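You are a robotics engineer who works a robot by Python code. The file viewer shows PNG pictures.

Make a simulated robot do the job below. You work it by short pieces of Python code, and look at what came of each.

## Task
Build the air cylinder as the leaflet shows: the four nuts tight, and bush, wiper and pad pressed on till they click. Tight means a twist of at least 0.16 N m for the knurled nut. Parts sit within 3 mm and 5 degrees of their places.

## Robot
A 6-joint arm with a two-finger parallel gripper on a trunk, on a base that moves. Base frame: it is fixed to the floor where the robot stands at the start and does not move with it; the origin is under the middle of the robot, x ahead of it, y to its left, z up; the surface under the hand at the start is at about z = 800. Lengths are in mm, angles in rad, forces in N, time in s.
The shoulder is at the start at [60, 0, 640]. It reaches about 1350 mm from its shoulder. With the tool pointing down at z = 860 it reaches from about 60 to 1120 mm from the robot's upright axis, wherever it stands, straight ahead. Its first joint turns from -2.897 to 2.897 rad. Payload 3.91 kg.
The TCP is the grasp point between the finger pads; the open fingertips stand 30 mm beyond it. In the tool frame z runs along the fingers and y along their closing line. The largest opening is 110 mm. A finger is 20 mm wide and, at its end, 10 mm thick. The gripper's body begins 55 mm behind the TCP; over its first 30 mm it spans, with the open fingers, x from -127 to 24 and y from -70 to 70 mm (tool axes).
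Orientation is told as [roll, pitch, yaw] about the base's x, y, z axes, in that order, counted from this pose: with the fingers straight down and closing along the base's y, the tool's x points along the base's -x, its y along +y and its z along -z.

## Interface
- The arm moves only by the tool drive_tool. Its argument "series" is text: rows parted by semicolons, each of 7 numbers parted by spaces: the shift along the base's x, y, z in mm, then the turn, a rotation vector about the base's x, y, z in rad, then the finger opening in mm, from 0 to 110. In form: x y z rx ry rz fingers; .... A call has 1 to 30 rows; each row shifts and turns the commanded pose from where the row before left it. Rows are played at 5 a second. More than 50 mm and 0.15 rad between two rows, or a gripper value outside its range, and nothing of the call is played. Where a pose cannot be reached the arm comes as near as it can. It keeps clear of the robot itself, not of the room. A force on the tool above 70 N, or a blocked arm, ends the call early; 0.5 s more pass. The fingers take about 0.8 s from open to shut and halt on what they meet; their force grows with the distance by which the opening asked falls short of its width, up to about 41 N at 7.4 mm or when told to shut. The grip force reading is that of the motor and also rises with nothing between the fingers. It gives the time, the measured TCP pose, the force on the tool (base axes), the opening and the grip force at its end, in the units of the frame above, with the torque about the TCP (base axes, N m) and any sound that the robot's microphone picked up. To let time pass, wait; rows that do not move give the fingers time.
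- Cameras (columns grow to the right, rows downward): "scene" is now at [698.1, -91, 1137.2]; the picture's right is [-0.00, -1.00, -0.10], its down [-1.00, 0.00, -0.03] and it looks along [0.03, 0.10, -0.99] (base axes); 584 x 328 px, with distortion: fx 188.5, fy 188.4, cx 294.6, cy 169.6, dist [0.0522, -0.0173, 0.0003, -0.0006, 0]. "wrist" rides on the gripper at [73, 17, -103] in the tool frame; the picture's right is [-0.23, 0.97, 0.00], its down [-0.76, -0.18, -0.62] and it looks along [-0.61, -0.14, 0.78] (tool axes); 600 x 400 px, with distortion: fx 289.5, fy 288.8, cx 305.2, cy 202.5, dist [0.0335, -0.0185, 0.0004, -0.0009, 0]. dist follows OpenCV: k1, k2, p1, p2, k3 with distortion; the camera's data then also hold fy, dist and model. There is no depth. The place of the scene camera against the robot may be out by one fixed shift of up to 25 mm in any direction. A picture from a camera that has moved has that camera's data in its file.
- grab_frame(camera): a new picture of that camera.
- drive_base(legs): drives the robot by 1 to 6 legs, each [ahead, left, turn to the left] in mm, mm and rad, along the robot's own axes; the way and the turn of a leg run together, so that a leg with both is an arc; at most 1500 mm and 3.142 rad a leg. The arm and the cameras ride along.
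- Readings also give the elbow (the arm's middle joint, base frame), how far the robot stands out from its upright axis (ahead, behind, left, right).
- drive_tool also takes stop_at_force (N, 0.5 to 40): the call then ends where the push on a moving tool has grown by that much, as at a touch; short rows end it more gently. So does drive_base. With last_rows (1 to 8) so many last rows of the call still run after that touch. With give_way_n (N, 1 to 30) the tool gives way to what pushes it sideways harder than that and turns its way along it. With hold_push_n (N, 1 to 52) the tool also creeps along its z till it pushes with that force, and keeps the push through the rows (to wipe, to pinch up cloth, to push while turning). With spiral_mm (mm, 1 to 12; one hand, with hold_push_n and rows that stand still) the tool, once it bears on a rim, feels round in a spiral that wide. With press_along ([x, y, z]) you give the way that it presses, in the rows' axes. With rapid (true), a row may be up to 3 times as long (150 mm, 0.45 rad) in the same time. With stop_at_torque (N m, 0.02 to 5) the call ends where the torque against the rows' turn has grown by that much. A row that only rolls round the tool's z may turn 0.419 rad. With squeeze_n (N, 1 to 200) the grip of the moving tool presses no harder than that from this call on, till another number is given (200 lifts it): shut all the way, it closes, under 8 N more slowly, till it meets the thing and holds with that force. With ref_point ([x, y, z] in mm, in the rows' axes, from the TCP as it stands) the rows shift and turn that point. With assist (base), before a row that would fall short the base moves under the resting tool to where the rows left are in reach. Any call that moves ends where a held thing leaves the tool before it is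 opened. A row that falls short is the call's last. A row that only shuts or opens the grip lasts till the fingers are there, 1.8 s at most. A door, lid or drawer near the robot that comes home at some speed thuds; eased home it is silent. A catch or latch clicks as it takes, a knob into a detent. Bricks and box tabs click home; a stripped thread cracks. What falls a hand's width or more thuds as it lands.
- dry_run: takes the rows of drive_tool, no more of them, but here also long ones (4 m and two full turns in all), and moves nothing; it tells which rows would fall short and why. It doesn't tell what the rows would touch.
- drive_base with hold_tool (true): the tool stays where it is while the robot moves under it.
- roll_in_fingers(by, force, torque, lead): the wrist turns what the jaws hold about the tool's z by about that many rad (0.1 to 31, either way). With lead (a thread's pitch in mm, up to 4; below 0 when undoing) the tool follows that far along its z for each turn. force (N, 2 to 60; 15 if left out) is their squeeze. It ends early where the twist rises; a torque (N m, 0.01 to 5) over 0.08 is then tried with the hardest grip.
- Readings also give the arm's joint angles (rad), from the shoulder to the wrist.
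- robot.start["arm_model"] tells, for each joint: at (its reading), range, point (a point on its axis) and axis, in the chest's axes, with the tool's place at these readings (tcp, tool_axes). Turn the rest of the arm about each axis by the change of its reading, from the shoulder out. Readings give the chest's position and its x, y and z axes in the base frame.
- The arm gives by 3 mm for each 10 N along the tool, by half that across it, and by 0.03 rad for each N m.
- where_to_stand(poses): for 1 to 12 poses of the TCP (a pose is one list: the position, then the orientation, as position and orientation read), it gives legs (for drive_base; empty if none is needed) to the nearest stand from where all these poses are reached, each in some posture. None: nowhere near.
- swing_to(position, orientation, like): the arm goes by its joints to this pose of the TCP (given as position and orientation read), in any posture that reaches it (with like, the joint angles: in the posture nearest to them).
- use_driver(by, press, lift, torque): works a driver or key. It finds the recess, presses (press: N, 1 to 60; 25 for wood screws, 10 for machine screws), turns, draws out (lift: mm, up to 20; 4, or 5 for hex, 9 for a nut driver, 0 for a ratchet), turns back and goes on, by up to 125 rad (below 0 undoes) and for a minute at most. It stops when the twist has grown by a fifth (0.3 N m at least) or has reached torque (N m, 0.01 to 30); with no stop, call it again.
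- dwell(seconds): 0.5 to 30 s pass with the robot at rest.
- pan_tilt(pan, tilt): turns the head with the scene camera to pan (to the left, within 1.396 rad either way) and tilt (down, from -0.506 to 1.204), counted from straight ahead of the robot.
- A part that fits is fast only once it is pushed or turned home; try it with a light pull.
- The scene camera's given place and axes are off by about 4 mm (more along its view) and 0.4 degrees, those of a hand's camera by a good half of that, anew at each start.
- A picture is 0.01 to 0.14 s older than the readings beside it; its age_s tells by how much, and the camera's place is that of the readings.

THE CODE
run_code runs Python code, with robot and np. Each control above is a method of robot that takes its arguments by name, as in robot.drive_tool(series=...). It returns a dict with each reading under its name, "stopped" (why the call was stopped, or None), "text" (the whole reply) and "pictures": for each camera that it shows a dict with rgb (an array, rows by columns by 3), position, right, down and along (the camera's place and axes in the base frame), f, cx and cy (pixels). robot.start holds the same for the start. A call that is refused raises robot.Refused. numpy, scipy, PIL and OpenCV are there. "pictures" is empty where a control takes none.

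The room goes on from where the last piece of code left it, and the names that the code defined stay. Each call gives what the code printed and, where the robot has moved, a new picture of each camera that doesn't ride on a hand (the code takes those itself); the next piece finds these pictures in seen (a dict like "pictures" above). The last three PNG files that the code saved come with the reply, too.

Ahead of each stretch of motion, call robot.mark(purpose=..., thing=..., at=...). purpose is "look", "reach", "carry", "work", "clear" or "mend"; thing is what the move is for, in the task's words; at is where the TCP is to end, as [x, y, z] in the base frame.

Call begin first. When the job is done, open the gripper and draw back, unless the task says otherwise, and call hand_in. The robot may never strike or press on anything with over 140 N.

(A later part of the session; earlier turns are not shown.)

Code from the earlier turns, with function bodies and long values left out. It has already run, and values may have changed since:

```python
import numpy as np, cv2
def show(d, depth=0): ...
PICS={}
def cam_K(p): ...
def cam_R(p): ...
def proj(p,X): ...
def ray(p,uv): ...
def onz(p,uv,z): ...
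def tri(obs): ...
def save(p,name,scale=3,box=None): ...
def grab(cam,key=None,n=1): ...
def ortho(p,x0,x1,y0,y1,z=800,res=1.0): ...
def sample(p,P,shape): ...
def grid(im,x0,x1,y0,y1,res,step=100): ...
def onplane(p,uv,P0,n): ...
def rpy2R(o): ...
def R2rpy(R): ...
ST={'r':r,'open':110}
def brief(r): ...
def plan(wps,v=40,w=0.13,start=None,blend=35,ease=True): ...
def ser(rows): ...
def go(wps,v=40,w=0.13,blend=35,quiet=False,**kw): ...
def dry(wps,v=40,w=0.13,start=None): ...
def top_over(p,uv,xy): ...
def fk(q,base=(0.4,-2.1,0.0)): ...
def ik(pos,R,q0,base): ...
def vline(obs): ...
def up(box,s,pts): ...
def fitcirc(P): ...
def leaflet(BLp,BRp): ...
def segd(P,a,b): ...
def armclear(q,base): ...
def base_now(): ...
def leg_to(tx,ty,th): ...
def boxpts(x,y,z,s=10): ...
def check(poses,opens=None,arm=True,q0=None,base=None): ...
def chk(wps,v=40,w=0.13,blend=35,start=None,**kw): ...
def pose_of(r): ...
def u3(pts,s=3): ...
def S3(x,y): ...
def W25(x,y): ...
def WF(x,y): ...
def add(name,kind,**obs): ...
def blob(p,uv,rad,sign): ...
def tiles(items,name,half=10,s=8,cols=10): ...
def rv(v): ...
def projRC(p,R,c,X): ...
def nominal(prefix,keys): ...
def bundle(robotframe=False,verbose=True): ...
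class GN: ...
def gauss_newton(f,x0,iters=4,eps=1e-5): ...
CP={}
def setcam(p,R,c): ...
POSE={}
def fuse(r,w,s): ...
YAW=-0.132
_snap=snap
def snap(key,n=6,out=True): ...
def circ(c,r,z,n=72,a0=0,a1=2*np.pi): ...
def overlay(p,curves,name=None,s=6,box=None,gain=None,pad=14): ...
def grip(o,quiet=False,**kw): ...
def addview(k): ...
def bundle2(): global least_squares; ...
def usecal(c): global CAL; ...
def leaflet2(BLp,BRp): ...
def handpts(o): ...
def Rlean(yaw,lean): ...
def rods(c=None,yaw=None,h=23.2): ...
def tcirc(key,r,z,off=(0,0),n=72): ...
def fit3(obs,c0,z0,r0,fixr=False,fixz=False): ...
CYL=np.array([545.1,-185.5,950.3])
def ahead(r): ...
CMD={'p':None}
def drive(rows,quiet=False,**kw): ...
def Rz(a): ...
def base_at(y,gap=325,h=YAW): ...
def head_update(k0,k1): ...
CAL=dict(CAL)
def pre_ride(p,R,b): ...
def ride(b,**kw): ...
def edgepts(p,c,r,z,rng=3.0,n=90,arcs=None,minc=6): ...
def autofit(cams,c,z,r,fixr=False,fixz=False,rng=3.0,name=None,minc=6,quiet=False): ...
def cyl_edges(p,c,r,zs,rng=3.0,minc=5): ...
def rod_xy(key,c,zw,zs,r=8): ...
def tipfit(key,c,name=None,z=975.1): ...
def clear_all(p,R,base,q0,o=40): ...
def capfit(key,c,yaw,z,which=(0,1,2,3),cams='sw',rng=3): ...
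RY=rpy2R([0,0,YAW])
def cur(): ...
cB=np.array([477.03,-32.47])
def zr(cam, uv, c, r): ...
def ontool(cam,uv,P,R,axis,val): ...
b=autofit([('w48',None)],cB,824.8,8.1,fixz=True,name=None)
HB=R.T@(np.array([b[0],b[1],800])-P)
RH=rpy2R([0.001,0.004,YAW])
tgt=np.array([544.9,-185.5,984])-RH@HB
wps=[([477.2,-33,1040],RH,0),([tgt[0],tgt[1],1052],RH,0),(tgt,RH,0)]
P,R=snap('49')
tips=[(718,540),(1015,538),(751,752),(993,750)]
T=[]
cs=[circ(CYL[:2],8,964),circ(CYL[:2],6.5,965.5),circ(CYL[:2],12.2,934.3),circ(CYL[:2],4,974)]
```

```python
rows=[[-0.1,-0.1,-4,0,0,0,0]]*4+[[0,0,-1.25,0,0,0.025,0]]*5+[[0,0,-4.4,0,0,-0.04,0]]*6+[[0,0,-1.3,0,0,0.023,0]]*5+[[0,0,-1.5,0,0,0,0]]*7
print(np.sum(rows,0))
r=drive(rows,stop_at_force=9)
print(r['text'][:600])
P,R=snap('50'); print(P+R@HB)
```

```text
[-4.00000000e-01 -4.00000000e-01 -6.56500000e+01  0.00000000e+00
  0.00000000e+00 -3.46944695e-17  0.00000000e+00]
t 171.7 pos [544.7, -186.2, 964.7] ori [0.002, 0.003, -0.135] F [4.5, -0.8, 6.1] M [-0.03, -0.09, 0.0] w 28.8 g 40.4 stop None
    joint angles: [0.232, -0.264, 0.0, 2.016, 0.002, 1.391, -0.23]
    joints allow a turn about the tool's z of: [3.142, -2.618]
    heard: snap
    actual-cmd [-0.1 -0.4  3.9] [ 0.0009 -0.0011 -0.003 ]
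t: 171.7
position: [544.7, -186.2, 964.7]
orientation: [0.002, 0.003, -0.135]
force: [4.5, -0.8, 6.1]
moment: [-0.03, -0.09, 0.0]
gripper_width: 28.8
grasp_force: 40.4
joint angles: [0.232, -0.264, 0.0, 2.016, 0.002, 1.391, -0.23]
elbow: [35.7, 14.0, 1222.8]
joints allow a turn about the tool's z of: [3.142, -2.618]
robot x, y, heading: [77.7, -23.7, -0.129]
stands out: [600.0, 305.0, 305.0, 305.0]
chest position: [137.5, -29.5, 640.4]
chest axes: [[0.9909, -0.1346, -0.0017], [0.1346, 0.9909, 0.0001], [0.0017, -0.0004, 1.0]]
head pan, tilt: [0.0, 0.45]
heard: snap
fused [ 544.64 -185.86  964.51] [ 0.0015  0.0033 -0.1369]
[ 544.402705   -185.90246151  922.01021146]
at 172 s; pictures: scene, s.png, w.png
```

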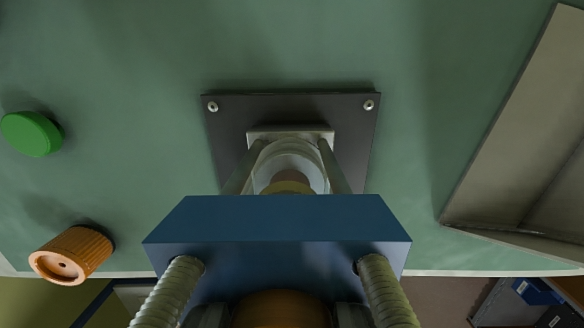

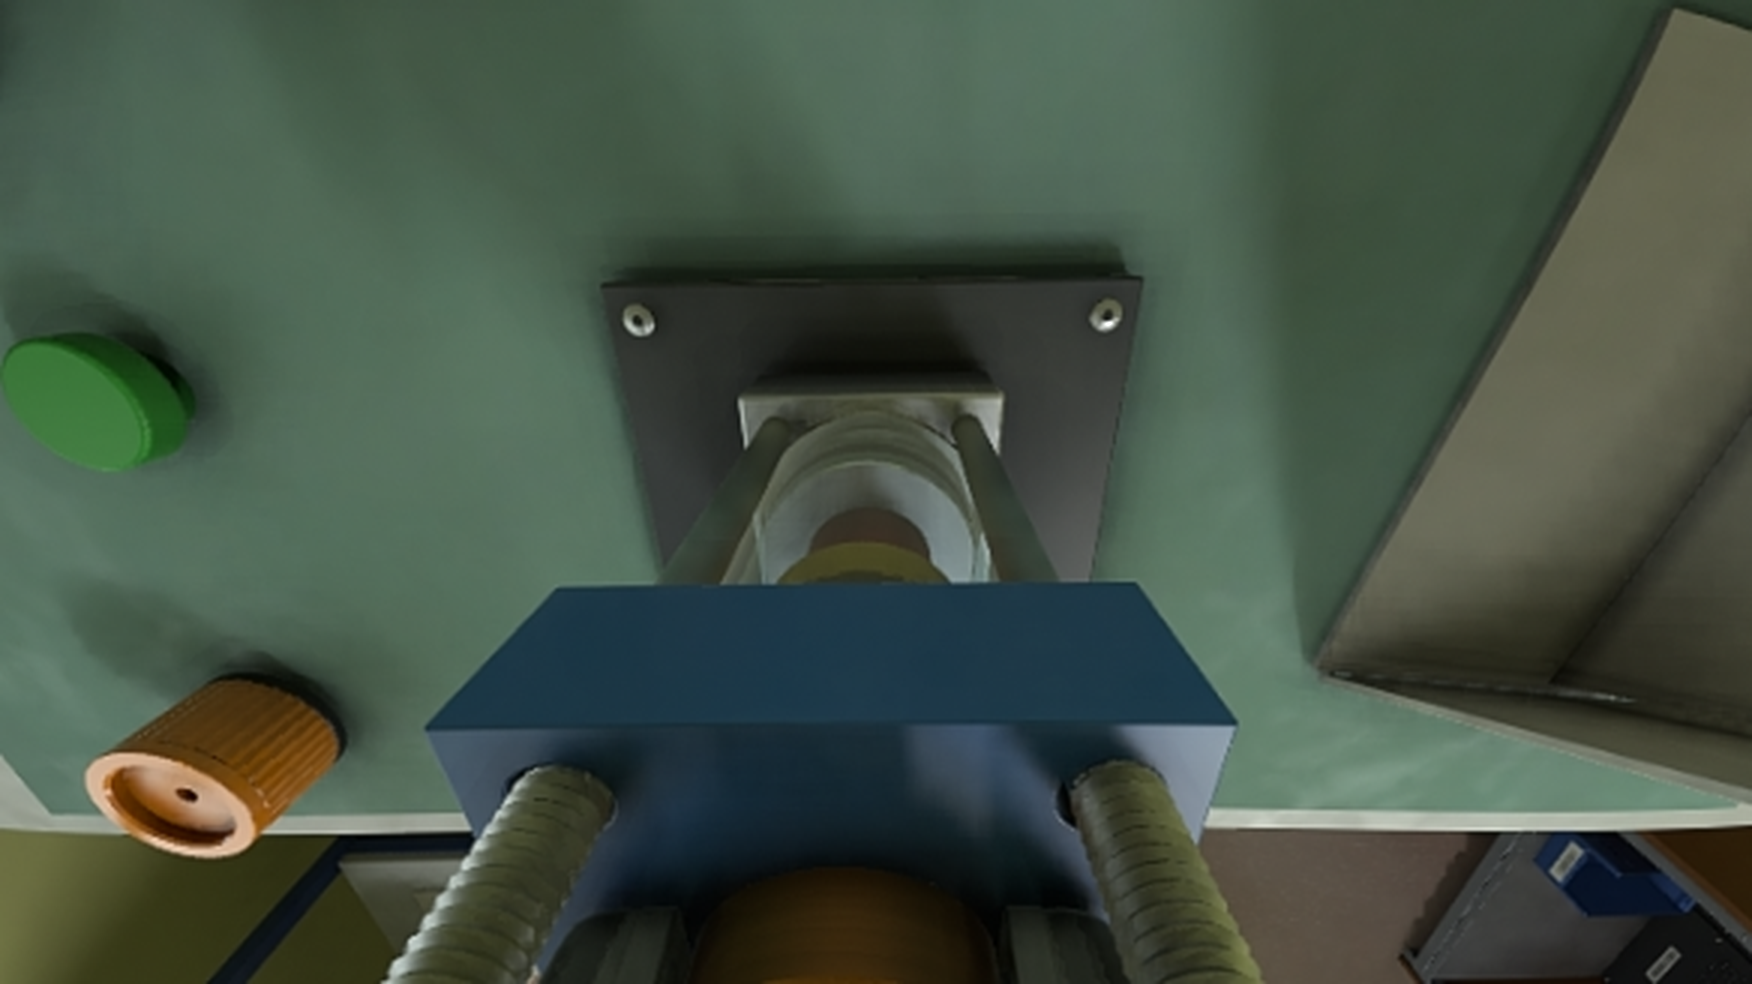

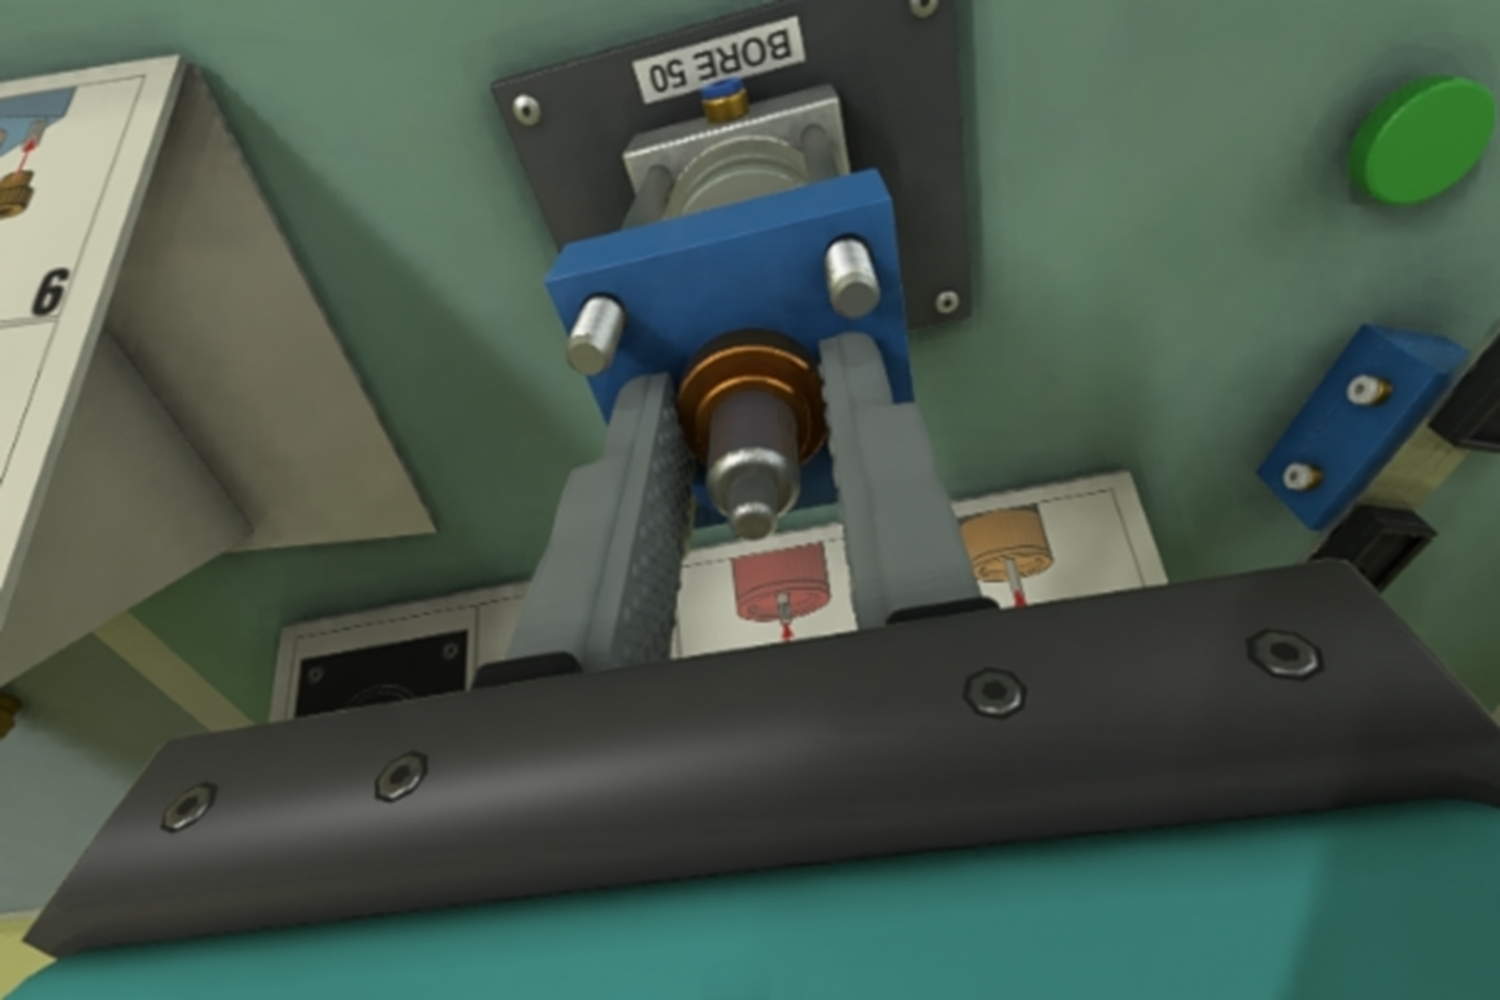

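```python
robot.mark(purpose="work",thing="bush",at=[544.7,-185.7,966])
c_before=onz(CP['s50'],S3(427,728),934.0),onz(CP['s50'],S3(1237,722),934.0)
r=drive([[0,0,2,0,0,0,0]]*3+[[0,0,0,0,0,0,0]]*2)
P,R=snap('51'); print(P+R@HB)
```

```text
t 172.8 pos [546.6, -185.4, 966.3] ori [0.002, 0.005, -0.135] F [0.9, 0.0, -2.4] M [-0.01, -0.03, -0.01] w 28.8 g 41.3 stop None
    mean force: [0.91, 0.25, -2.85]
    joint angles: [0.232, -0.264, 0.0, 2.011, 0.0, 1.398, -0.23]
    joints allow a turn about the tool's z of: [3.142, -2.618]
    actual-cmd [ 1.8  0.4 -0.5] [ 0.0011  0.0009 -0.003 ]
fused [ 545.53 -185.71  966.23] [ 0.0017  0.0062 -0.1366]
[ 545.1722675 -185.7218028  923.7294449]
at 173 s; pictures: scene, s.png, w.png
```

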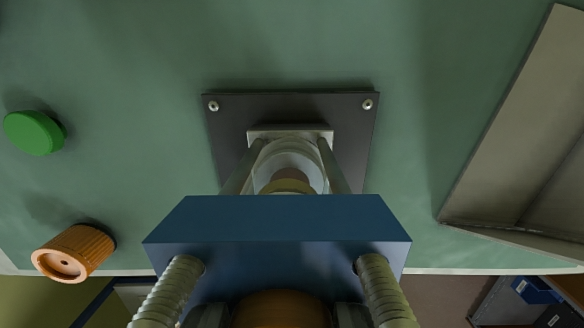

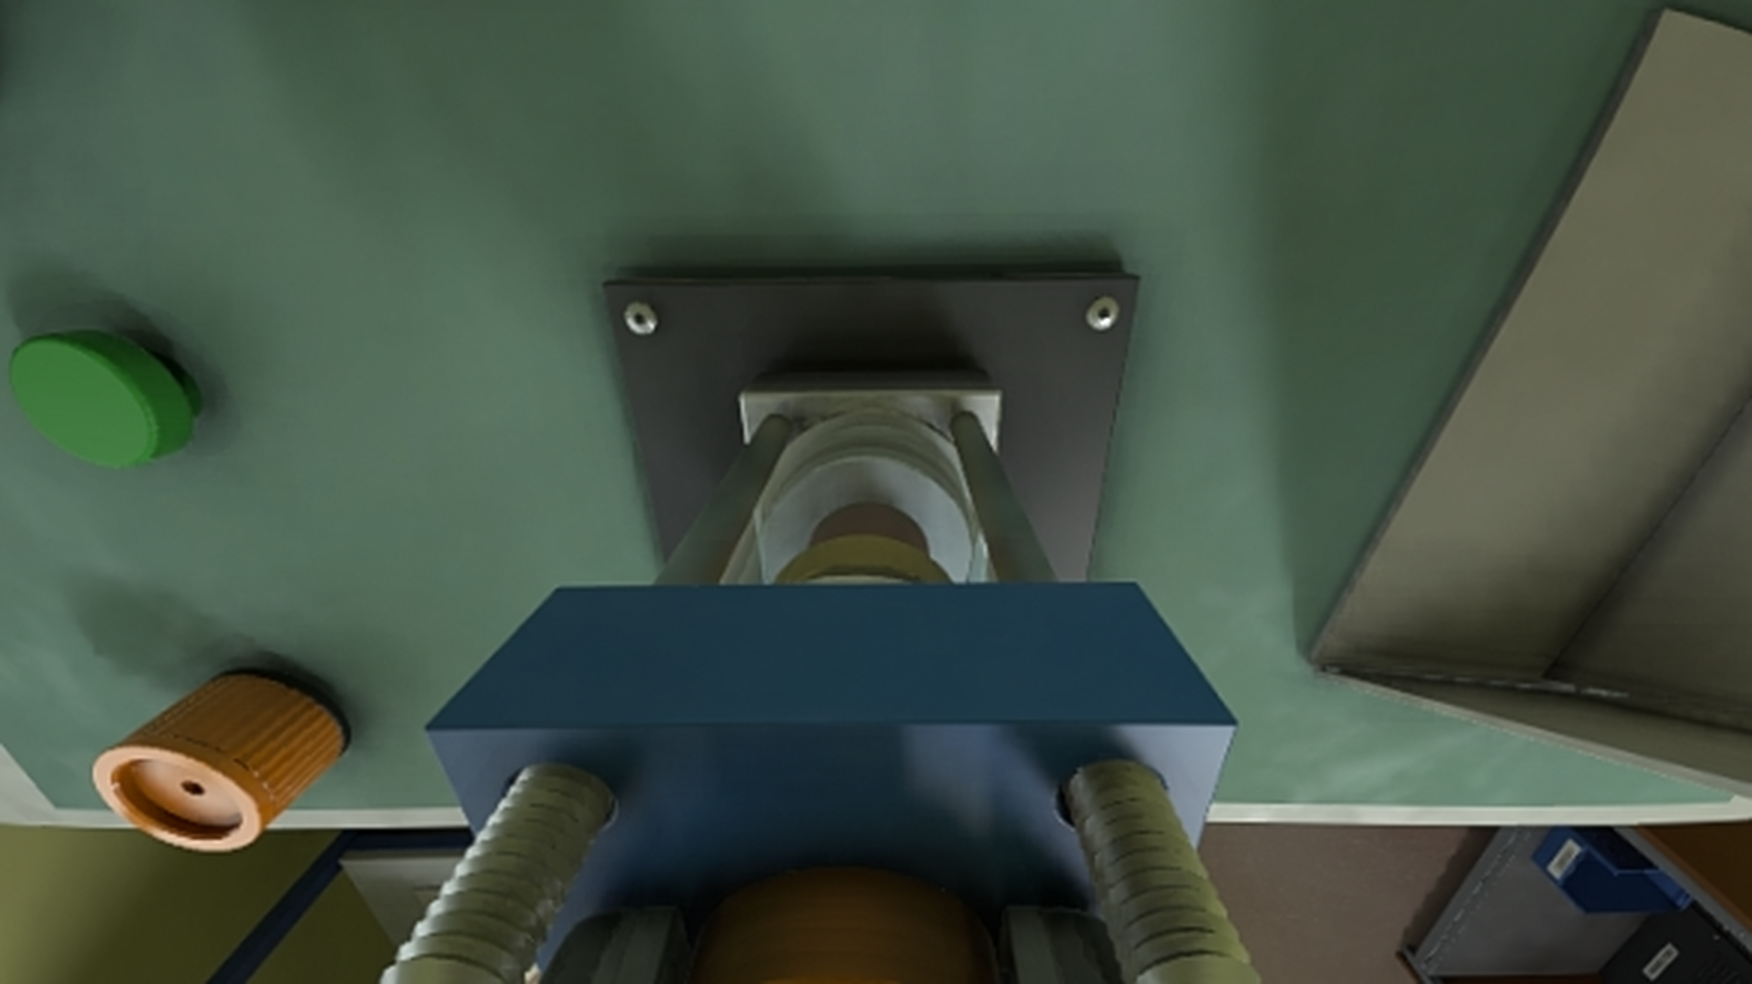

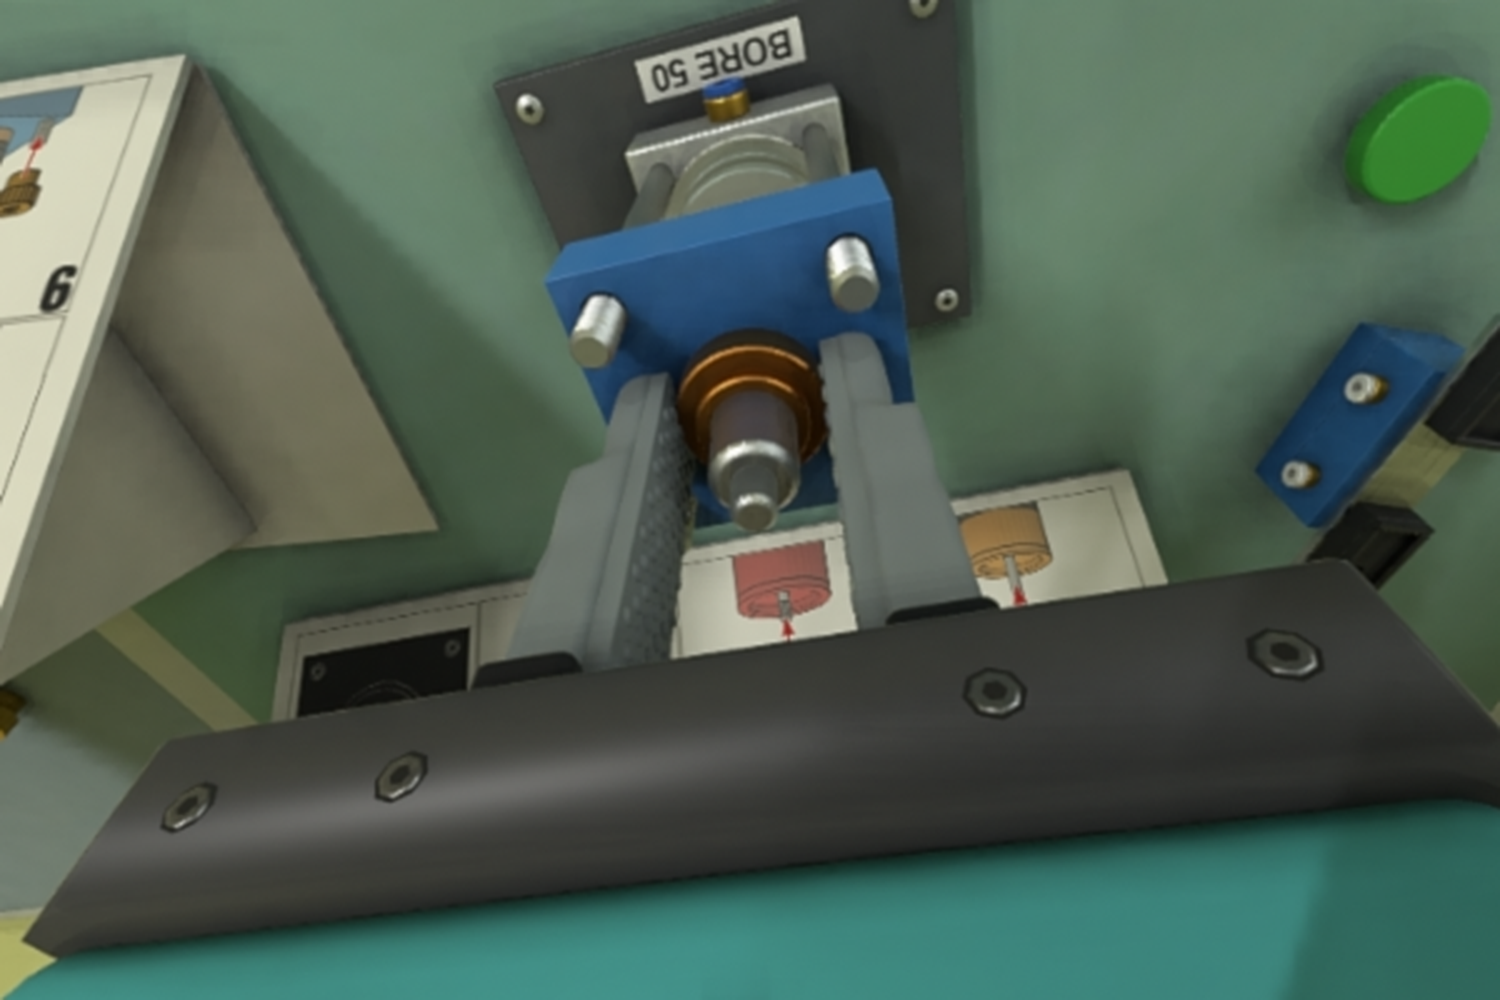

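```python
r=drive([[0,0,-2,0,0,0,0],[0,0,-2,0,0,0,0],[0,0,-0.6,0,0,0,0]])
q0=np.array(ST['r']['joint angles'])
for dy in [-2.6,-2.36,-2.0,-1.8,-1.57,1.57,1.8,2.0,2.2,2.36,2.6]:
    try:
        print(dy, clear_all(np.array([913.4,2,832.]),rpy2R([0,0,YAW+dy]),base_now(),q0,46))
    except Exception as e: print(dy,e)
```

```text
36.3008196241521), 'wrist-signal': np.float64(49.15508645215525), 'wrist-left': np.float64(146.56214958198822), 'wrist-srod': np.float64(576.8815347412983), 'wrist-cyl': np.float64(334.8013122964786), 'wrist-wall': np.float64(24.140568109412015), 'wrist-lwall': np.float64(963.6153930958839), 'wrist-table': np.float64(132.0)})
2.2 (array([-1.67957579e-01,  3.52409935e-01,  0.00000000e+00,  1.57073842e+00,
        7.28878142e-04,  1.22087594e+00, -2.02931980e+00]), np.float64(3.6075075682595685e-13), {'fore-air': np.float64(330.41188750905127), 'wl-air': np.float64(449.74552204397884), 'elb-air': np.float64(324.1593793612999), 'fore-signal': np.float64(48.95286463114441), 'wl-signal': np.float64(66.93632168398257), 'elb-signal': np.float64(263.30914174099206), 'fore-left': np.float64(116.9120525059144), 'wl-left': np.float64(157.279700419165), 'elb-left': np.float64(242.04009284721332), 'fore-srod': np.float64(535.6815870971842), 'wl-srod': np.float64(579.269223087012), 'elb-srod': np.float64(541.7923923331018), 'fore-cyl': np.float64(212.4689701976159), 'wl-cyl': np.float64(336.3977018099661), 'elb-cyl': np.float64(207.85850731282477), 'upper-edge': np.float64(123.29474126666591), 'fing-air': np.float64(488.70019696311186), 'fing-signal': np.float64(128.90679330254426), 'fing-left': np.float64(241.67623007787586), 'fing-srod': np.float64(613.8688104739985), 'fing-cyl': np.float64(345.7792619123386), 'fing-wall': np.float64(45.62684186483136), 'fing-lwall':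 np.float64(990.6127880272899), 'palm-air': np.float64(447.95191096596824), 'palm-signal': np.float64(85.23945726741378), 'palm-left': np.float64(209.3987023820827), 'palm-srod': np.float64(600.8659540232838), 'palm-cyl': np.float64(318.75941273053826), 'palm-wall': np.float64(16.14692443738295), 'palm-lwall': np.float64(964.3127028167874), 'palm-table': np.float64(87.0), 'head-air': np.float64(472.2842617146846), 'head-signal': np.float64(101.47205801292928), 'head-left': np.float64(103.29708849445524), 'head-srod': np.float64(508.8666875271301), 'head-cyl': np.float64(340.8221226375158), 'head-wall': np.float64(61.593397832415235), 'head-lwall': np.float64(902.3760643338804), 'head-table': np.float64(87.0), 'cam-air': np.float64(446.18304093850264), 'cam-signal': np.float64(95.56176210016584), 'cam-left': np.float64(262.17306461689753), 'cam-srod': np.float64(669.1087675233958), 'cam-cyl': np.float64(349.0938940350417), 'cam-wall': np.float64(25.59563964114136), 'cam-lwall': np.float64(1053.9560445264433), 'cam-table': np.float64(120.0), 'wrist-air': np.float64(440.56716156641914), 'wrist-signal': np.float64(52.825289105192105), 'wrist-left': np.float64(153.79814702530174), 'wrist-srod': np.float64(581.8690706294086), 'wrist-cyl': np.float64(338.77080007447853), 'wrist-wall': np.float64(21.135331285923257), 'wrist-lwall': np.float64(960.529922896949), 'wrist-table': np.float64(132.0)})
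2.36 (array([-1.67954360e-01,  3.52426626e-01,  0.00000000e+00,  1.57071397e+00,
        7.28867575e-04,  1.22088370e+00, -2.18932301e+00]), np.float64(4.3254519390561947e-13), {'fore-air': np.float64(330.41064117647636), 'wl-air': np.float64(449.7506209800273), 'elb-air': np.float64(324.1570373406058), 'fore-signal': np.float64(48.95082593077791), 'wl-signal': np.float64(66.9398473336976), 'elb-signal': np.float64(263.29986280166156), 'fore-left': np.float64(116.9144035683953), 'wl-left': np.float64(157.28786516211932), 'elb-left': np.float64(242.03288303954997), 'fore-srod': np.float64(535.6836085338635), 'wl-srod': np.float64(579.2756839645155), 'elb-srod': np.float64(541.7916708490334), 'fore-cyl': np.float64(212.4689252954042), 'wl-cyl': np.float64(336.40596551988256), 'elb-cyl': np.float64(207.85616563727), 'upper-edge': np.float64(123.29041117034166), 'fing-air': np.float64(488.95378900831463), 'fing-signal': np.float64(128.94560515841056), 'fing-left': np.float64(246.5922607218984), 'fing-srod': np.float64(608.534083695238), 'fing-cyl': np.float64(344.77934559343686), 'fing-wall': np.float64(48.05692480549317), 'fing-lwall': np.float64(987.3745314406901), 'palm-air': np.float64(449.0011898555677), 'palm-signal': np.float64(86.80314527494657), 'palm-left': np.float64(216.30556487409052), 'palm-srod': np.float64(592.4078533171042), 'palm-cyl': np.float64(315.87126728902234), 'palm-wall': np.float64(19.810530896990826), 'palm-lwall': np.float64(959.1220282960112), 'palm-table': np.float64(87.0), 'head-air': np.float64(466.543283845528), 'head-signal': np.float64(94.9570651786052), 'head-left': np.float64(107.76377675964167), 'head-srod': np.float64(503.96178350690474), 'head-cyl': np.float64(333.3249381448125), 'head-wall': np.float64(68.6678178929543), 'head-lwall':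 np.float64(909.3672981985912), 'head-table': np.float64(87.0), 'cam-air': np.float64(459.1461852356703), 'cam-signal': np.float64(102.93555938980234), 'cam-left': np.float64(266.0723827306557), 'cam-srod': np.float64(667.9019408209886), 'cam-cyl': np.float64(357.5688553472466), 'cam-wall': np.float64(15.23424991389345), 'cam-lwall': np.float64(1048.94446087648), 'cam-table': np.float64(120.0), 'wrist-air': np.float64(445.6870013789474), 'wrist-signal': np.float64(58.73080192188819), 'wrist-left': np.float64(157.9386693917696), 'wrist-srod': np.float64(575.878033146505), 'wrist-cyl': np.float64(333.10953531391715), 'wrist-wall': np.float64(20.41268764151414), 'wrist-lwall': np.float64(959.7410366376819), 'wrist-table': np.float64(132.0)})
2.6 (array([-1.67953519e-01,  3.52452354e-01,  0.00000000e+00,  1.57067626e+00,
        7.28861880e-04,  1.22089568e+00, -2.42932385e+00]), np.float64(5.819686588594321e-13), {'fore-air': np.float64(330.41060393380417), 'wl-air': np.float64(449.76081715435873), 'elb-air': np.float64(324.1551290267755), 'fore-signal': np.float64(48.950615786958636), 'wl-signal': np.float64(66.94787235850544), 'elb-signal': np.float64(263.28604158070254), 'fore-left': np.float64(116.91532514550997), 'wl-left': np.float64(157.29796167313643), 'elb-left': np.float64(242.02081574794687), 'fore-srod': np.float64(535.6844764384481), 'wl-srod': np.float64(579.2827237721297), 'elb-srod': np.float64(541.7888623766072), 'fore-cyl': np.float64(212.47010380013757), 'wl-cyl': np.float64(336.4199984747946), 'elb-cyl': np.float64(207.85371641034533), 'upper-edge': np.float64(123.283783973281), 'fing-air': np.float64(489.3614796361092), 'fing-signal': np.float64(128.1420839543678), 'fing-left': np.float64(248.32016073272672), 'fing-srod': np.float64(601.069830112333), 'fing-cyl':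 np.float64(345.1992460221107), 'fing-wall': np.float64(53.19779162362988), 'fing-lwall': np.float64(984.0587592635568), 'palm-air': np.float64(451.1197628028938), 'palm-signal': np.float64(83.54763015930749), 'palm-left': np.float64(215.91559087099014), 'palm-srod': np.float64(579.1724740717985), 'palm-cyl': np.float64(315.23473548834124), 'palm-wall': np.float64(28.139700790653933), 'palm-lwall': np.float64(954.2414288288813), 'palm-table': np.float64(87.0), 'head-air': np.float64(459.6127185300723), 'head-signal': np.float64(86.8364930032232), 'head-left': np.float64(106.58434729518956), 'head-srod': np.float64(503.2019000008135), 'head-cyl': np.float64(308.20947441254435), 'head-wall': np.float64(79.75450237906671), 'head-lwall': np.float64(925.0363368561686), 'head-table': np.float64(87.0), 'cam-air': np.float64(472.71626594674075), 'cam-signal': np.float64(114.93762015139154), 'cam-left': np.float64(265.2635135588326), 'cam-srod': np.float64(664.1455446856774), 'cam-cyl': np.float64(371.1886489065238), 'cam-wall': np.float64(2.856512759138809), 'cam-lwall': np.float64(1040.044836499828), 'cam-table': np.float64(120.0), 'wrist-air': np.float64(451.6145974239328), 'wrist-signal': np.float64(65.48064764610022), 'wrist-left': np.float64(154.63553424087428), 'wrist-srod': np.float64(568.8304849791067), 'wrist-cyl': np.float64(325.75561172402047), 'wrist-wall': np.float64(22.168841913073265), 'wrist-lwall': np.float64(961.3983630466437), 'wrist-table': np.float64(132.0)})
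at 174 s; pictures: scene
```

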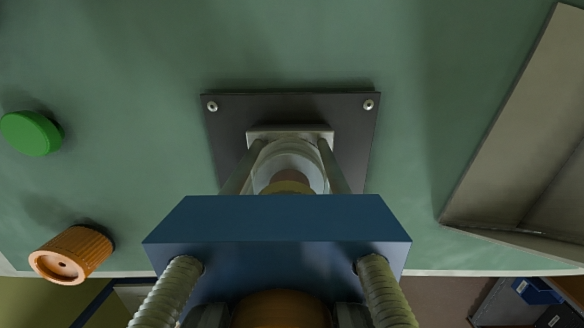

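```python
def tight(p,R,base=None,q0=None,o=46,n=4):
    q,e,d=clear_all(np.array(p,float),R,base if base is not None else base_now(),q0 if q0 is not None else np.array(ST['r']['joint angles']),o)
    return np.round(q,2), round(float(e),2), [(k,int(v)) for k,v in sorted(d.items(),key=lambda kv:kv[1])[:n]]
print(ST['r']['position'],ST['r']['force'])
for dy in [-2.36,-1.57,1.57,1.8,2.0,2.2,2.28,2.36]:
    print(dy,tight([913.4,2,832],rpy2R([0,0,YAW+dy])))
NWv=np.array([np.cos(YAW),np.sin(YAW)]); print(NWv@[913.4,2])
```

```text
[545.6, -185.9, 965.0] [-0.4, -0.3, 0.5]
-2.36 (array([-0.17,  0.35,  0.  ,  1.57,  0.  ,  1.22,  2.53]), 0.0, [('cam-wall', -8), ('head-signal', 15), ('palm-wall', 19), ('wrist-wall', 20)])
-1.57 (array([-0.17,  0.35,  0.  ,  1.57,  0.  ,  1.22,  1.74]), 0.0, [('palm-wall', 17), ('wrist-wall', 37), ('head-signal', 39), ('head-wall', 39)])
1.57 (array([-0.17,  0.35,  0.  ,  1.57,  0.  ,  1.22, -1.4 ]), 0.0, [('palm-wall', 17), ('wrist-wall', 37), ('head-wall', 39), ('fing-wall', 44)])
1.8 (array([-0.17,  0.35,  0.  ,  1.57,  0.  ,  1.22, -1.63]), 0.0, [('palm-wall', 14), ('wrist-wall', 29), ('fing-wall', 43), ('head-wall', 46)])
2.0 (array([-0.17,  0.35,  0.  ,  1.57,  0.  ,  1.22, -1.83]), 0.0, [('palm-wall', 13), ('wrist-wall', 24), ('cam-wall', 40), ('fing-wall', 43)])
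2.2 (array([-0.17,  0.35,  0.  ,  1.57,  0.  ,  1.22, -2.03]), 0.0, [('palm-wall', 16), ('wrist-wall', 21), ('cam-wall', 25), ('fing-wall', 45)])
2.28 (array([-0.17,  0.35,  0.  ,  1.57,  0.  ,  1.22, -2.11]), 0.0, [('palm-wall', 17), ('cam-wall', 20), ('wrist-wall', 20), ('fing-wall', 46)])
2.36 (array([-0.17,  0.35,  0.  ,  1.57,  0.  ,  1.22, -2.19]), 0.0, [('cam-wall', 15), ('palm-wall', 19), ('wrist-wall', 20), ('fing-wall', 48)])
905.1907728289294
at 174 s; pictures: none, as the robot has not moved
```

```python
RW=rpy2R([0,0,YAW+np.pi/2])
p0,R0=cur()
ST['open']=42
wps=[([p0[0],p0[1],1045],RY,42),([690,15,1040],rpy2R([0,0,YAW+0.9]),44),([860,35,990],RW,46),([903,8,880],RW,46)]
rows=chk(wps,v=42,w=0.14)
ST['open']=0
rows_,poses=plan(wps,42,0.14)
for (p,R) in poses[6:]:
    print(np.round(p), tight(p,R,n=3)[2])
```

```text
19 rows
close: {'fing-cyl': (12, 0), 'fing-backwall': (55, 18), 'palm-cyl': (55, 0), 'palm-backwall': (28, 18), 'head-left': (18, 11), 'head-backwall': (50, 18), 'cam-signal': (22, 17), 'wrist-backwall': (48, 18), 'ARM-signal': (51, 18)} ik err 0.0 q end [-0.18  0.32  0.    1.53  0.    1.29 -1.39]
[ 640.  -55. 1042.] [('head-signal', 106), ('fing-cyl', 120), ('fing-signal', 142)]
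[ 663.  -22. 1041.] [('head-left', 98), ('head-signal', 118), ('fing-signal', 124)]
[ 688.    6. 1039.] [('head-left', 60), ('fing-signal', 115), ('palm-signal', 127)]
[ 715.   18. 1033.] [('head-left', 37), ('fing-signal', 103), ('palm-signal', 114)]
[ 744.   21. 1024.] [('head-left', 22), ('fing-signal', 87), ('palm-signal', 93)]
[ 773.   25. 1016.] [('head-left', 18), ('palm-signal', 74), ('fing-signal', 83)]
[ 802.   28. 1007.] [('head-left', 27), ('palm-signal', 73), ('wrist-left', 81)]
[830.  32. 999.] [('head-left', 38), ('cam-signal', 63), ('wrist-signal', 78)]
[856.  32. 984.] [('cam-signal', 38), ('head-left', 48), ('palm-wall', 78)]
[874.  26. 954.] [('cam-signal', 30), ('palm-wall', 59), ('head-left', 66)]
[889.  17. 917.] [('cam-signal', 23), ('palm-wall', 44), ('wrist-wall', 64)]
[898.  11. 892.] [('cam-signal', 22), ('palm-wall', 34), ('wrist-wall', 54)]
[903.   8. 880.] [('cam-signal', 28), ('palm-wall', 28), ('wrist-wall', 48)]
at 174 s; pictures: none, as the robot has not moved
```

```python
ST['open']=42
wps=[([p0[0],p0[1],1045],RY,42),([700,-25,1065],rpy2R([0,0,YAW+0.9]),44),([885,38,1040],RW,46),([895,30,930],RW,46),([905,6,872],RW,46)]
rows=chk(wps,v=42,w=0.14)
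rows_,poses=plan(wps,42,0.14)
ST['open']=0
for (p,R) in poses[2:]:
    print(np.round(p), tight(p,R,n=3)[2])
```

```text
20 rows
close: {'fing-cyl': (12, 0), 'fing-backwall': (53, 19), 'palm-cyl': (55, 0), 'palm-backwall': (26, 19), 'head-backwall': (48, 19), 'cam-signal': (28, 17), 'wrist-backwall': (46, 19), 'ARM-signal': (48, 19)} ik err 0.0 q end [-0.17  0.32  0.    1.54  0.    1.28 -1.39]
[ 550. -180. 1036.] [('fing-cyl', 35), ('palm-cyl', 116), ('head-cyl', 119)]
[ 571. -159. 1048.] [('fing-cyl', 46), ('palm-cyl', 128), ('head-cyl', 137)]
[ 598. -131. 1052.] [('fing-cyl', 69), ('head-signal', 134), ('palm-cyl', 136)]
[ 625. -102. 1055.] [('fing-cyl', 96), ('head-signal', 115), ('palm-cyl', 155)]
[ 653.  -74. 1059.] [('head-signal', 99), ('fing-cyl', 129), ('fing-signal', 136)]
[ 680.  -46. 1062.] [('head-signal', 104), ('fing-signal', 115), ('head-left', 121)]
[ 708.  -24. 1063.] [('head-left', 91), ('fing-signal', 96), ('palm-signal', 111)]
[ 739.  -12. 1060.] [('head-left', 73), ('fing-signal', 80), ('palm-signal', 92)]
[ 7.700e+02 -1.000e+00  1.056e+03] [('head-left', 62), ('fing-signal', 67), ('palm-signal', 76)]
[ 801.   10. 1051.] [('head-left', 60), ('palm-signal', 66), ('fing-signal', 71)]
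[ 832.   20. 1047.] [('head-left', 64), ('palm-signal', 80), ('fing-signal', 89)]
[ 863.   31. 1043.] [('palm-wall', 69), ('head-left', 72), ('cam-signal', 74)]
[ 884.   36. 1024.] [('palm-wall', 51), ('cam-signal', 62), ('wrist-wall', 71)]
[890.  34. 987.] [('cam-signal', 41), ('palm-wall', 45), ('wrist-wall', 65)]
[894.  31. 947.] [('cam-signal', 37), ('palm-wall', 41), ('wrist-wall', 61)]
[899.  21. 909.] [('cam-signal', 28), ('palm-wall', 34), ('wrist-wall', 54)]
[903.  11. 884.] [('cam-signal', 28), ('palm-wall', 29), ('wrist-wall', 49)]
[905.   6. 872.] [('palm-wall', 26), ('cam-signal', 32), ('wrist-wall', 46)]
at 174 s; pictures: none, as the robot has not moved
```

```python
robot.mark(purpose="clear",thing="bush",at=[545,-185.6,1045])
grip(42)
robot.mark(purpose="reach",thing="wiper",at=[913,2,833])
r=go(wps,v=42,w=0.14)
P,R=snap('52')
```

```text
t 174.1 pos [545.3, -184.7, 963.9] ori [0.003, 0.007, -0.137] F [0.4, -0.9, 1.4] M [-0.04, 0.0, 0.03] w 41.8 g 0.2 stop None
    mean force: [0.28, 0.25, 1.33]
    joint angles: [0.23, -0.262, 0.0, 2.016, 0.0, 1.393, -0.229]
    joints allow a turn about the tool's z of: [3.142, -2.793]
    actual-cmd [0.5 1.1 1.7] [ 0.0035  0.0068 -0.137 ]
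t 178.7 pos [905.1, 7.6, 873.7] ori [0.0, 0.002, 1.44] F [-0.1, 1.1, -0.5] M [0.0, 0.02, -0.01] w 45.8 g 0.1 stop None
    joint angles: [-0.183, 0.312, 0.0, 1.539, -0.002, 1.286, -1.389]
    joints allow a turn about the tool's z of: [4.363, -1.571]
    actual-cmd [0.1 1.6 1.7] [-0.0057  0.0019 -0.1308]
fused [905.54   7.1  873.08] [-3.0000e-04 -1.0000e-03  1.5273e+00]
at 179 s; pictures: scene, s.png, w.png
```

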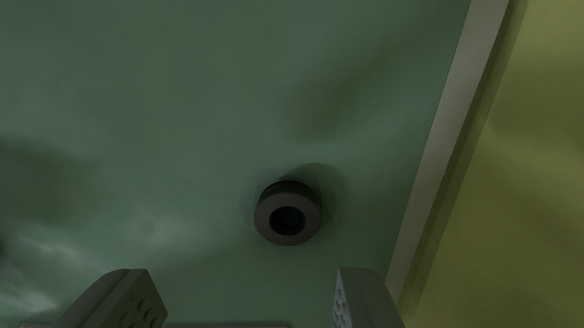

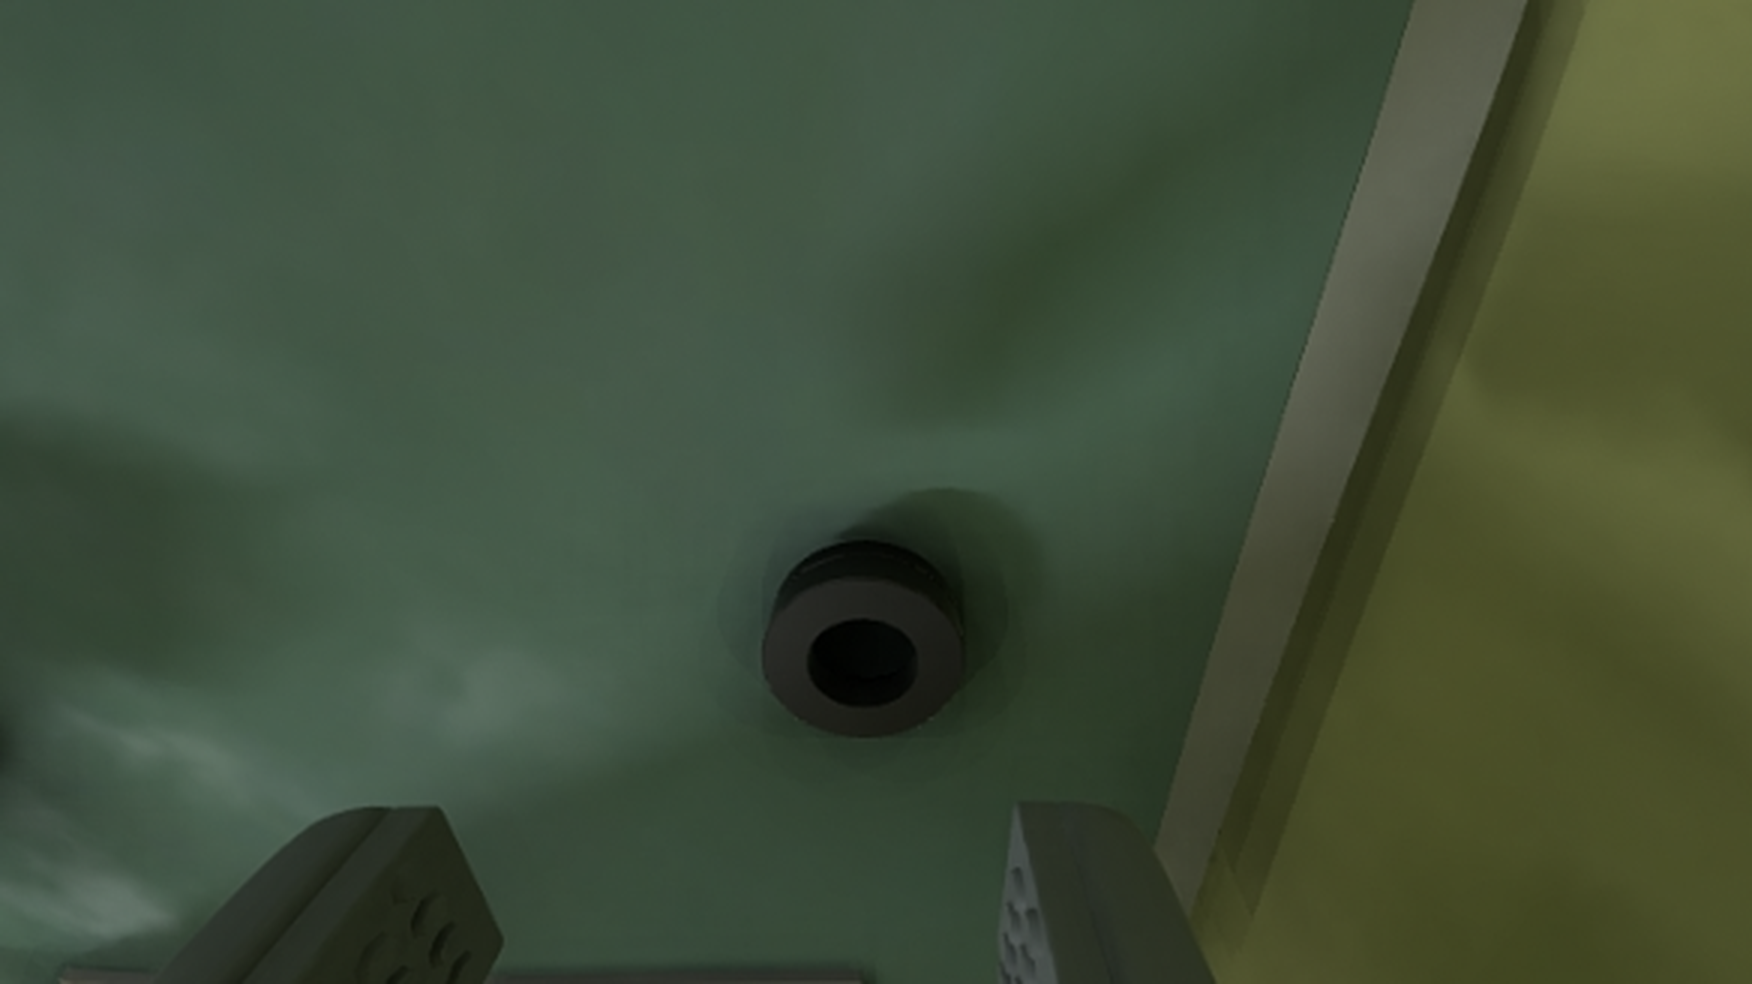

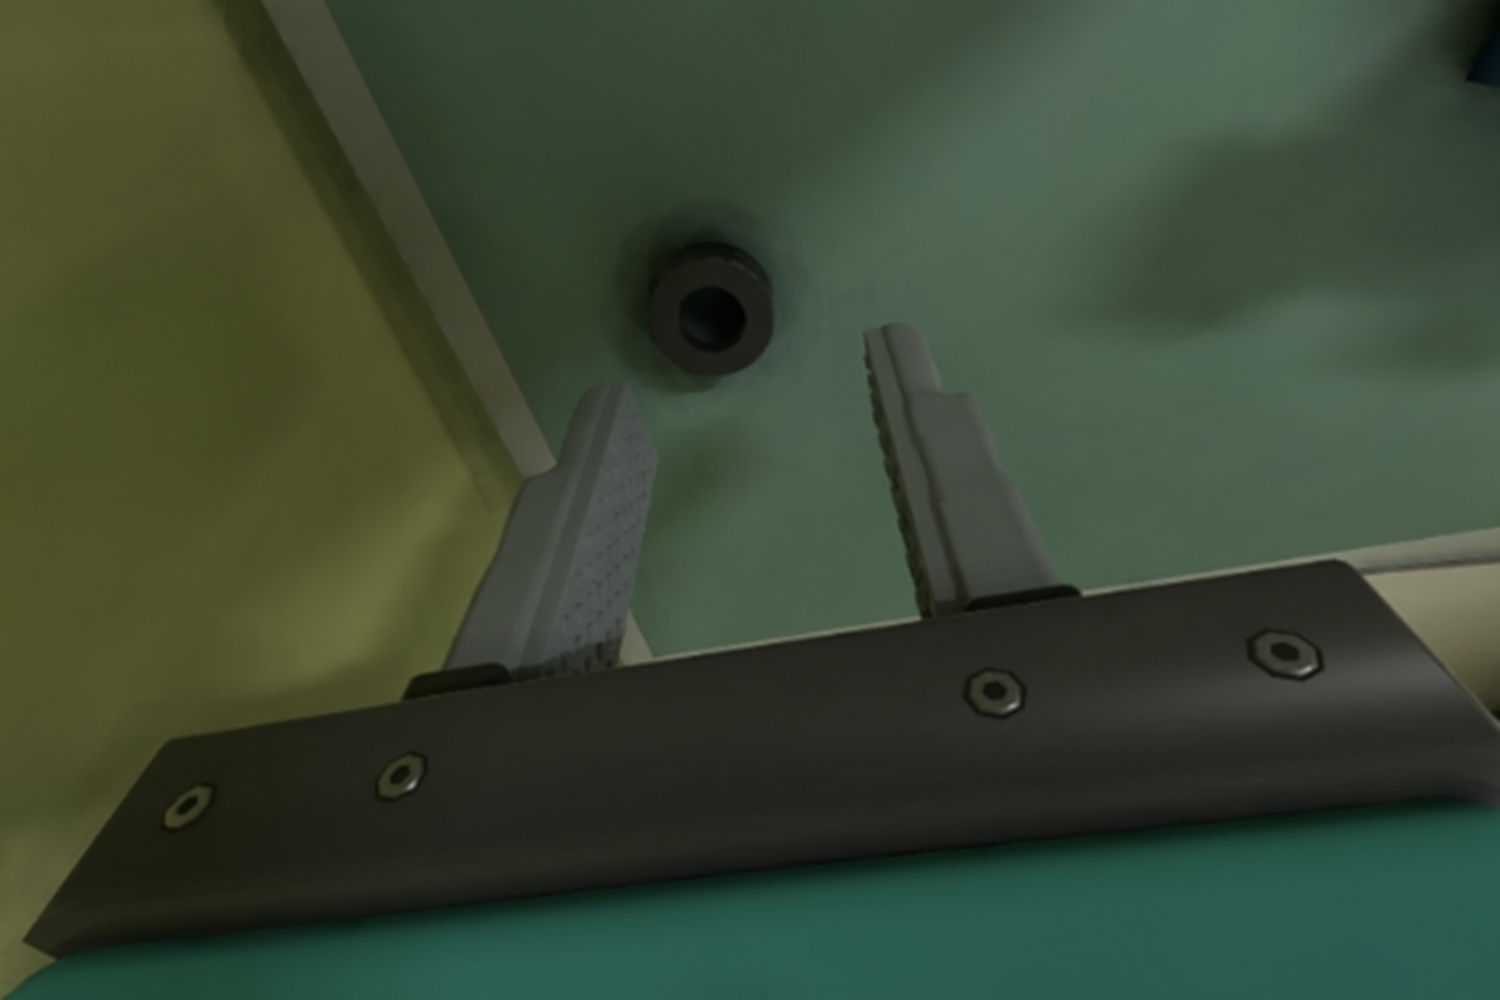

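```python
import types
used={}
for n,f_ in list(globals().items()):
    if isinstance(f_,types.FunctionType):
        def names(c):
            s=set(c.co_names)
            for k in c.co_consts:
                if isinstance(k,types.CodeType): s|=names(k)
            return s
        for g in names(f_.__code__):
            if g in globals() and not isinstance(globals()[g],(types.FunctionType,types.ModuleType,type)): used.setdefault(g,[]).append(n)
for k,v in used.items(): print(k,v[:6])
print(ST['r']['text'])
g=robot.grab_frame(camera='scene'); print({k:v for k,v in g['pictures']['scene'].items() if k!='rgb'})
```

```text
T ['proj', 'sample', 'R2rpy', 'plan', 'drive', 'fk']
PICS ['grab', 'nominal', 'bundle', 'usecal', 'head_update']
robot ['grab', 'dry', '_drive', 'ride']
R0 ['rpy2R', 'R2rpy']
ST ['cur', 'plan', 'base_now', 'check', 'snap', '_snap']
CMD ['cur', 'drive', 'ride']
LOG ['drive']
AM ['fk', 'ik']
x ['ik', 'bundle', 'gauss_newton', 'fit3', 'head_update', 'autofit']
JI ['ik']
OBS ['armclear', 'check', 'clear_all']
WALLB ['check', 'clear_all']
NW ['check', 'clear_all']
NL ['check', 'clear_all']
WALLL ['check', 'clear_all']
LM ['add', 'bundle', 'bundle2']
TC ['nominal', 'bundle', 'addview']
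FIXH ['bundle', 'addview']
HEAD ['bundle', 'addview']
FO ['bundle']
CAL ['fuse', '_snap', 'usecal']
TC_all ['_snap', 'addview']
POSE ['_snap', 'usecal', 'tcirc']
CP ['_snap', 'usecal', 'head_update', 'autofit', 'rod_xy']
CYL ['rods']
YAW ['rods']
TREES ['clear_all']
t: 178.7
position: [905.1, 7.6, 873.7]
orientation: [0.0, 0.002, 1.44]
force: [-0.1, 1.1, -0.5]
moment: [0.0, 0.02, -0.01]
gripper_width: 45.8
grasp_force: 0.1
joint angles: [-0.183, 0.312, 0.0, 1.539, -0.002, 1.286, -1.389]
elbow: [363.1, -19.1, 1191.0]
joints allow a turn about the tool's z of: [4.363, -1.571]
robot x, y, heading: [77.7, -23.6, -0.129]
stands out: [873.0, 305.0, 305.0, 305.0]
chest position: [138.6, -28.4, 638.6]
chest axes: [[0.9909, -0.1346, -0.0044], [0.1346, 0.9909, -0.0007], [0.0045, 0.0001, 1.0]]
head pan, tilt: [0.0, 0.45]
{'position': array([912.5,  64.1, 887.7]), 'right': array([ 9.912e-01, -1.321e-01, -3.000e-04]), 'down': array([-0.1188, -0.8921,  0.436 ]), 'along': array([-0.0579, -0.4321, -0.9   ]), 'f': 188.5, 'cx': 294.6, 'cy': 169.6, 'fy': 188.4, 'dist': array([ 0.0522, -0.0173,  0.0003, -0.0006,  0.    ]), 'model': 'radial', 'age_s': 0.024}
at 179 s; pictures: none, as the robot has not moved
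```

```python
R0=np.diag([-1.,1,-1])
print(R2rpy(RW),R2rpy(RY),R2rpy(CMD['R']))
print({k:(np.round(v,4) if not isinstance(v,dict) else v) for k,v in CAL.items()} if isinstance(CAL,dict) else CAL)
P,R=snap('52',out=False); print(P,R2rpy(R))
for key in ['46','51','52']:
    Pk,Rk=POSE[key]
    c=CP['s'+key]; print(key,'cal cam in tool',(Rk.T@(c['position']-Pk)).round(2),'raw',(Rk.T@(PICS['s'+key]['position']-Pk)).round(2) if 's'+key in PICS else None)
for key,w in [('46',50.3),('52',45.8)]:
    Pk,Rk=POSE[key]
    print(key,[ (proj(CP['s'+key],(Pk+Rk@np.array([-11.3,s*w/2,28.8]))[None])*3).round() for s in (1,-1)])
```

```text
[0.         0.         1.43879633] [ 0.     0.    -0.132] [0.         0.         1.43879633]
Traceback (most recent call last):
  File "code100", line 3, in <module>
    print({k:(np.round(v,4) if not isinstance(v,dict) else v) for k,v in CAL.items()} if isinstance(CAL,dict) else CAL)
              ~~~~~~~~^^^^^
ValueError: setting an array element with a sequence. The requested array has an inhomogeneous shape after 2 dimensions. The detected shape was (4, 3) + inhomogeneous part.
at 179 s; pictures: none, as the robot has not moved
```

```python
print(CAL if not isinstance(CAL,dict) else {k:(v if k not in ('d','poses') else '..') for k,v in CAL.items()}.__repr__()[:1500])
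P,R=snap('52',out=False); print(P,R2rpy(R))
for key in ['46','51','52']:
    Pk,Rk=POSE[key]
    c=CP['s'+key]; print(key,'cal cam in tool',(Rk.T@(c['position']-Pk)).round(2),'raw',(Rk.T@(PICS['s'+key]['position']-Pk)).round(2) if 's'+key in PICS else None)
for key,w in [('46',50.3),('52',45.8)]:
    Pk,Rk=POSE[key]
    print(key,[ (proj(CP['s'+key],(Pk+Rk@np.array([-11.3,s*w/2,28.8]))[None])*3).round() for s in (1,-1)])
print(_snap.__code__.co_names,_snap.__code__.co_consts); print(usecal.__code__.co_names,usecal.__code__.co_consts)
```

```text
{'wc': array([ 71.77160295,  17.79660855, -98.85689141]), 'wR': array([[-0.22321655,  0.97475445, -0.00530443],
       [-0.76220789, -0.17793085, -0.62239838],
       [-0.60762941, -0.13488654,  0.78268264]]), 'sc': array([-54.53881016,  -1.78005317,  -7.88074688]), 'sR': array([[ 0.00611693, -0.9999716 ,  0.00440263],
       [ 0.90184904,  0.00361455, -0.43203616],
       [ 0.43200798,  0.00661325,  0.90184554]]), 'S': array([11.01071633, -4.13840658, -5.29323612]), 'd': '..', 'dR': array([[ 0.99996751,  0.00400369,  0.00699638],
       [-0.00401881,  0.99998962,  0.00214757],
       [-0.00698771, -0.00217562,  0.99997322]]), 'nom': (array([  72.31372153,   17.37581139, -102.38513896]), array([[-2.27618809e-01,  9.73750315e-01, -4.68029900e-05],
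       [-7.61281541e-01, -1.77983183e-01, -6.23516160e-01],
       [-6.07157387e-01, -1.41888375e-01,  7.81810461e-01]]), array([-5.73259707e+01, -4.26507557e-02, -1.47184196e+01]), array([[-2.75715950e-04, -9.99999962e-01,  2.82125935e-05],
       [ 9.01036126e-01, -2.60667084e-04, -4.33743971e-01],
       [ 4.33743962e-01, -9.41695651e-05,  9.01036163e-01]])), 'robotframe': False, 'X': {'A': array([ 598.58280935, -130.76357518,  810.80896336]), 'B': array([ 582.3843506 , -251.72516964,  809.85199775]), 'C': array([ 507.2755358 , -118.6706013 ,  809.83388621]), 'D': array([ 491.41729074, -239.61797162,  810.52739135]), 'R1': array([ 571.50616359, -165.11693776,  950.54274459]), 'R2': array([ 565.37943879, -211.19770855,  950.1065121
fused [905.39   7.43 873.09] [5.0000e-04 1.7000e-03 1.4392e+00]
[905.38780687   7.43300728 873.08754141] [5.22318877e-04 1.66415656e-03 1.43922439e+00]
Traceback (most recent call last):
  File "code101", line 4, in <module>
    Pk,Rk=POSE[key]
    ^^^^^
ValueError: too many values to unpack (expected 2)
at 179 s; pictures: none, as the robot has not moved
```

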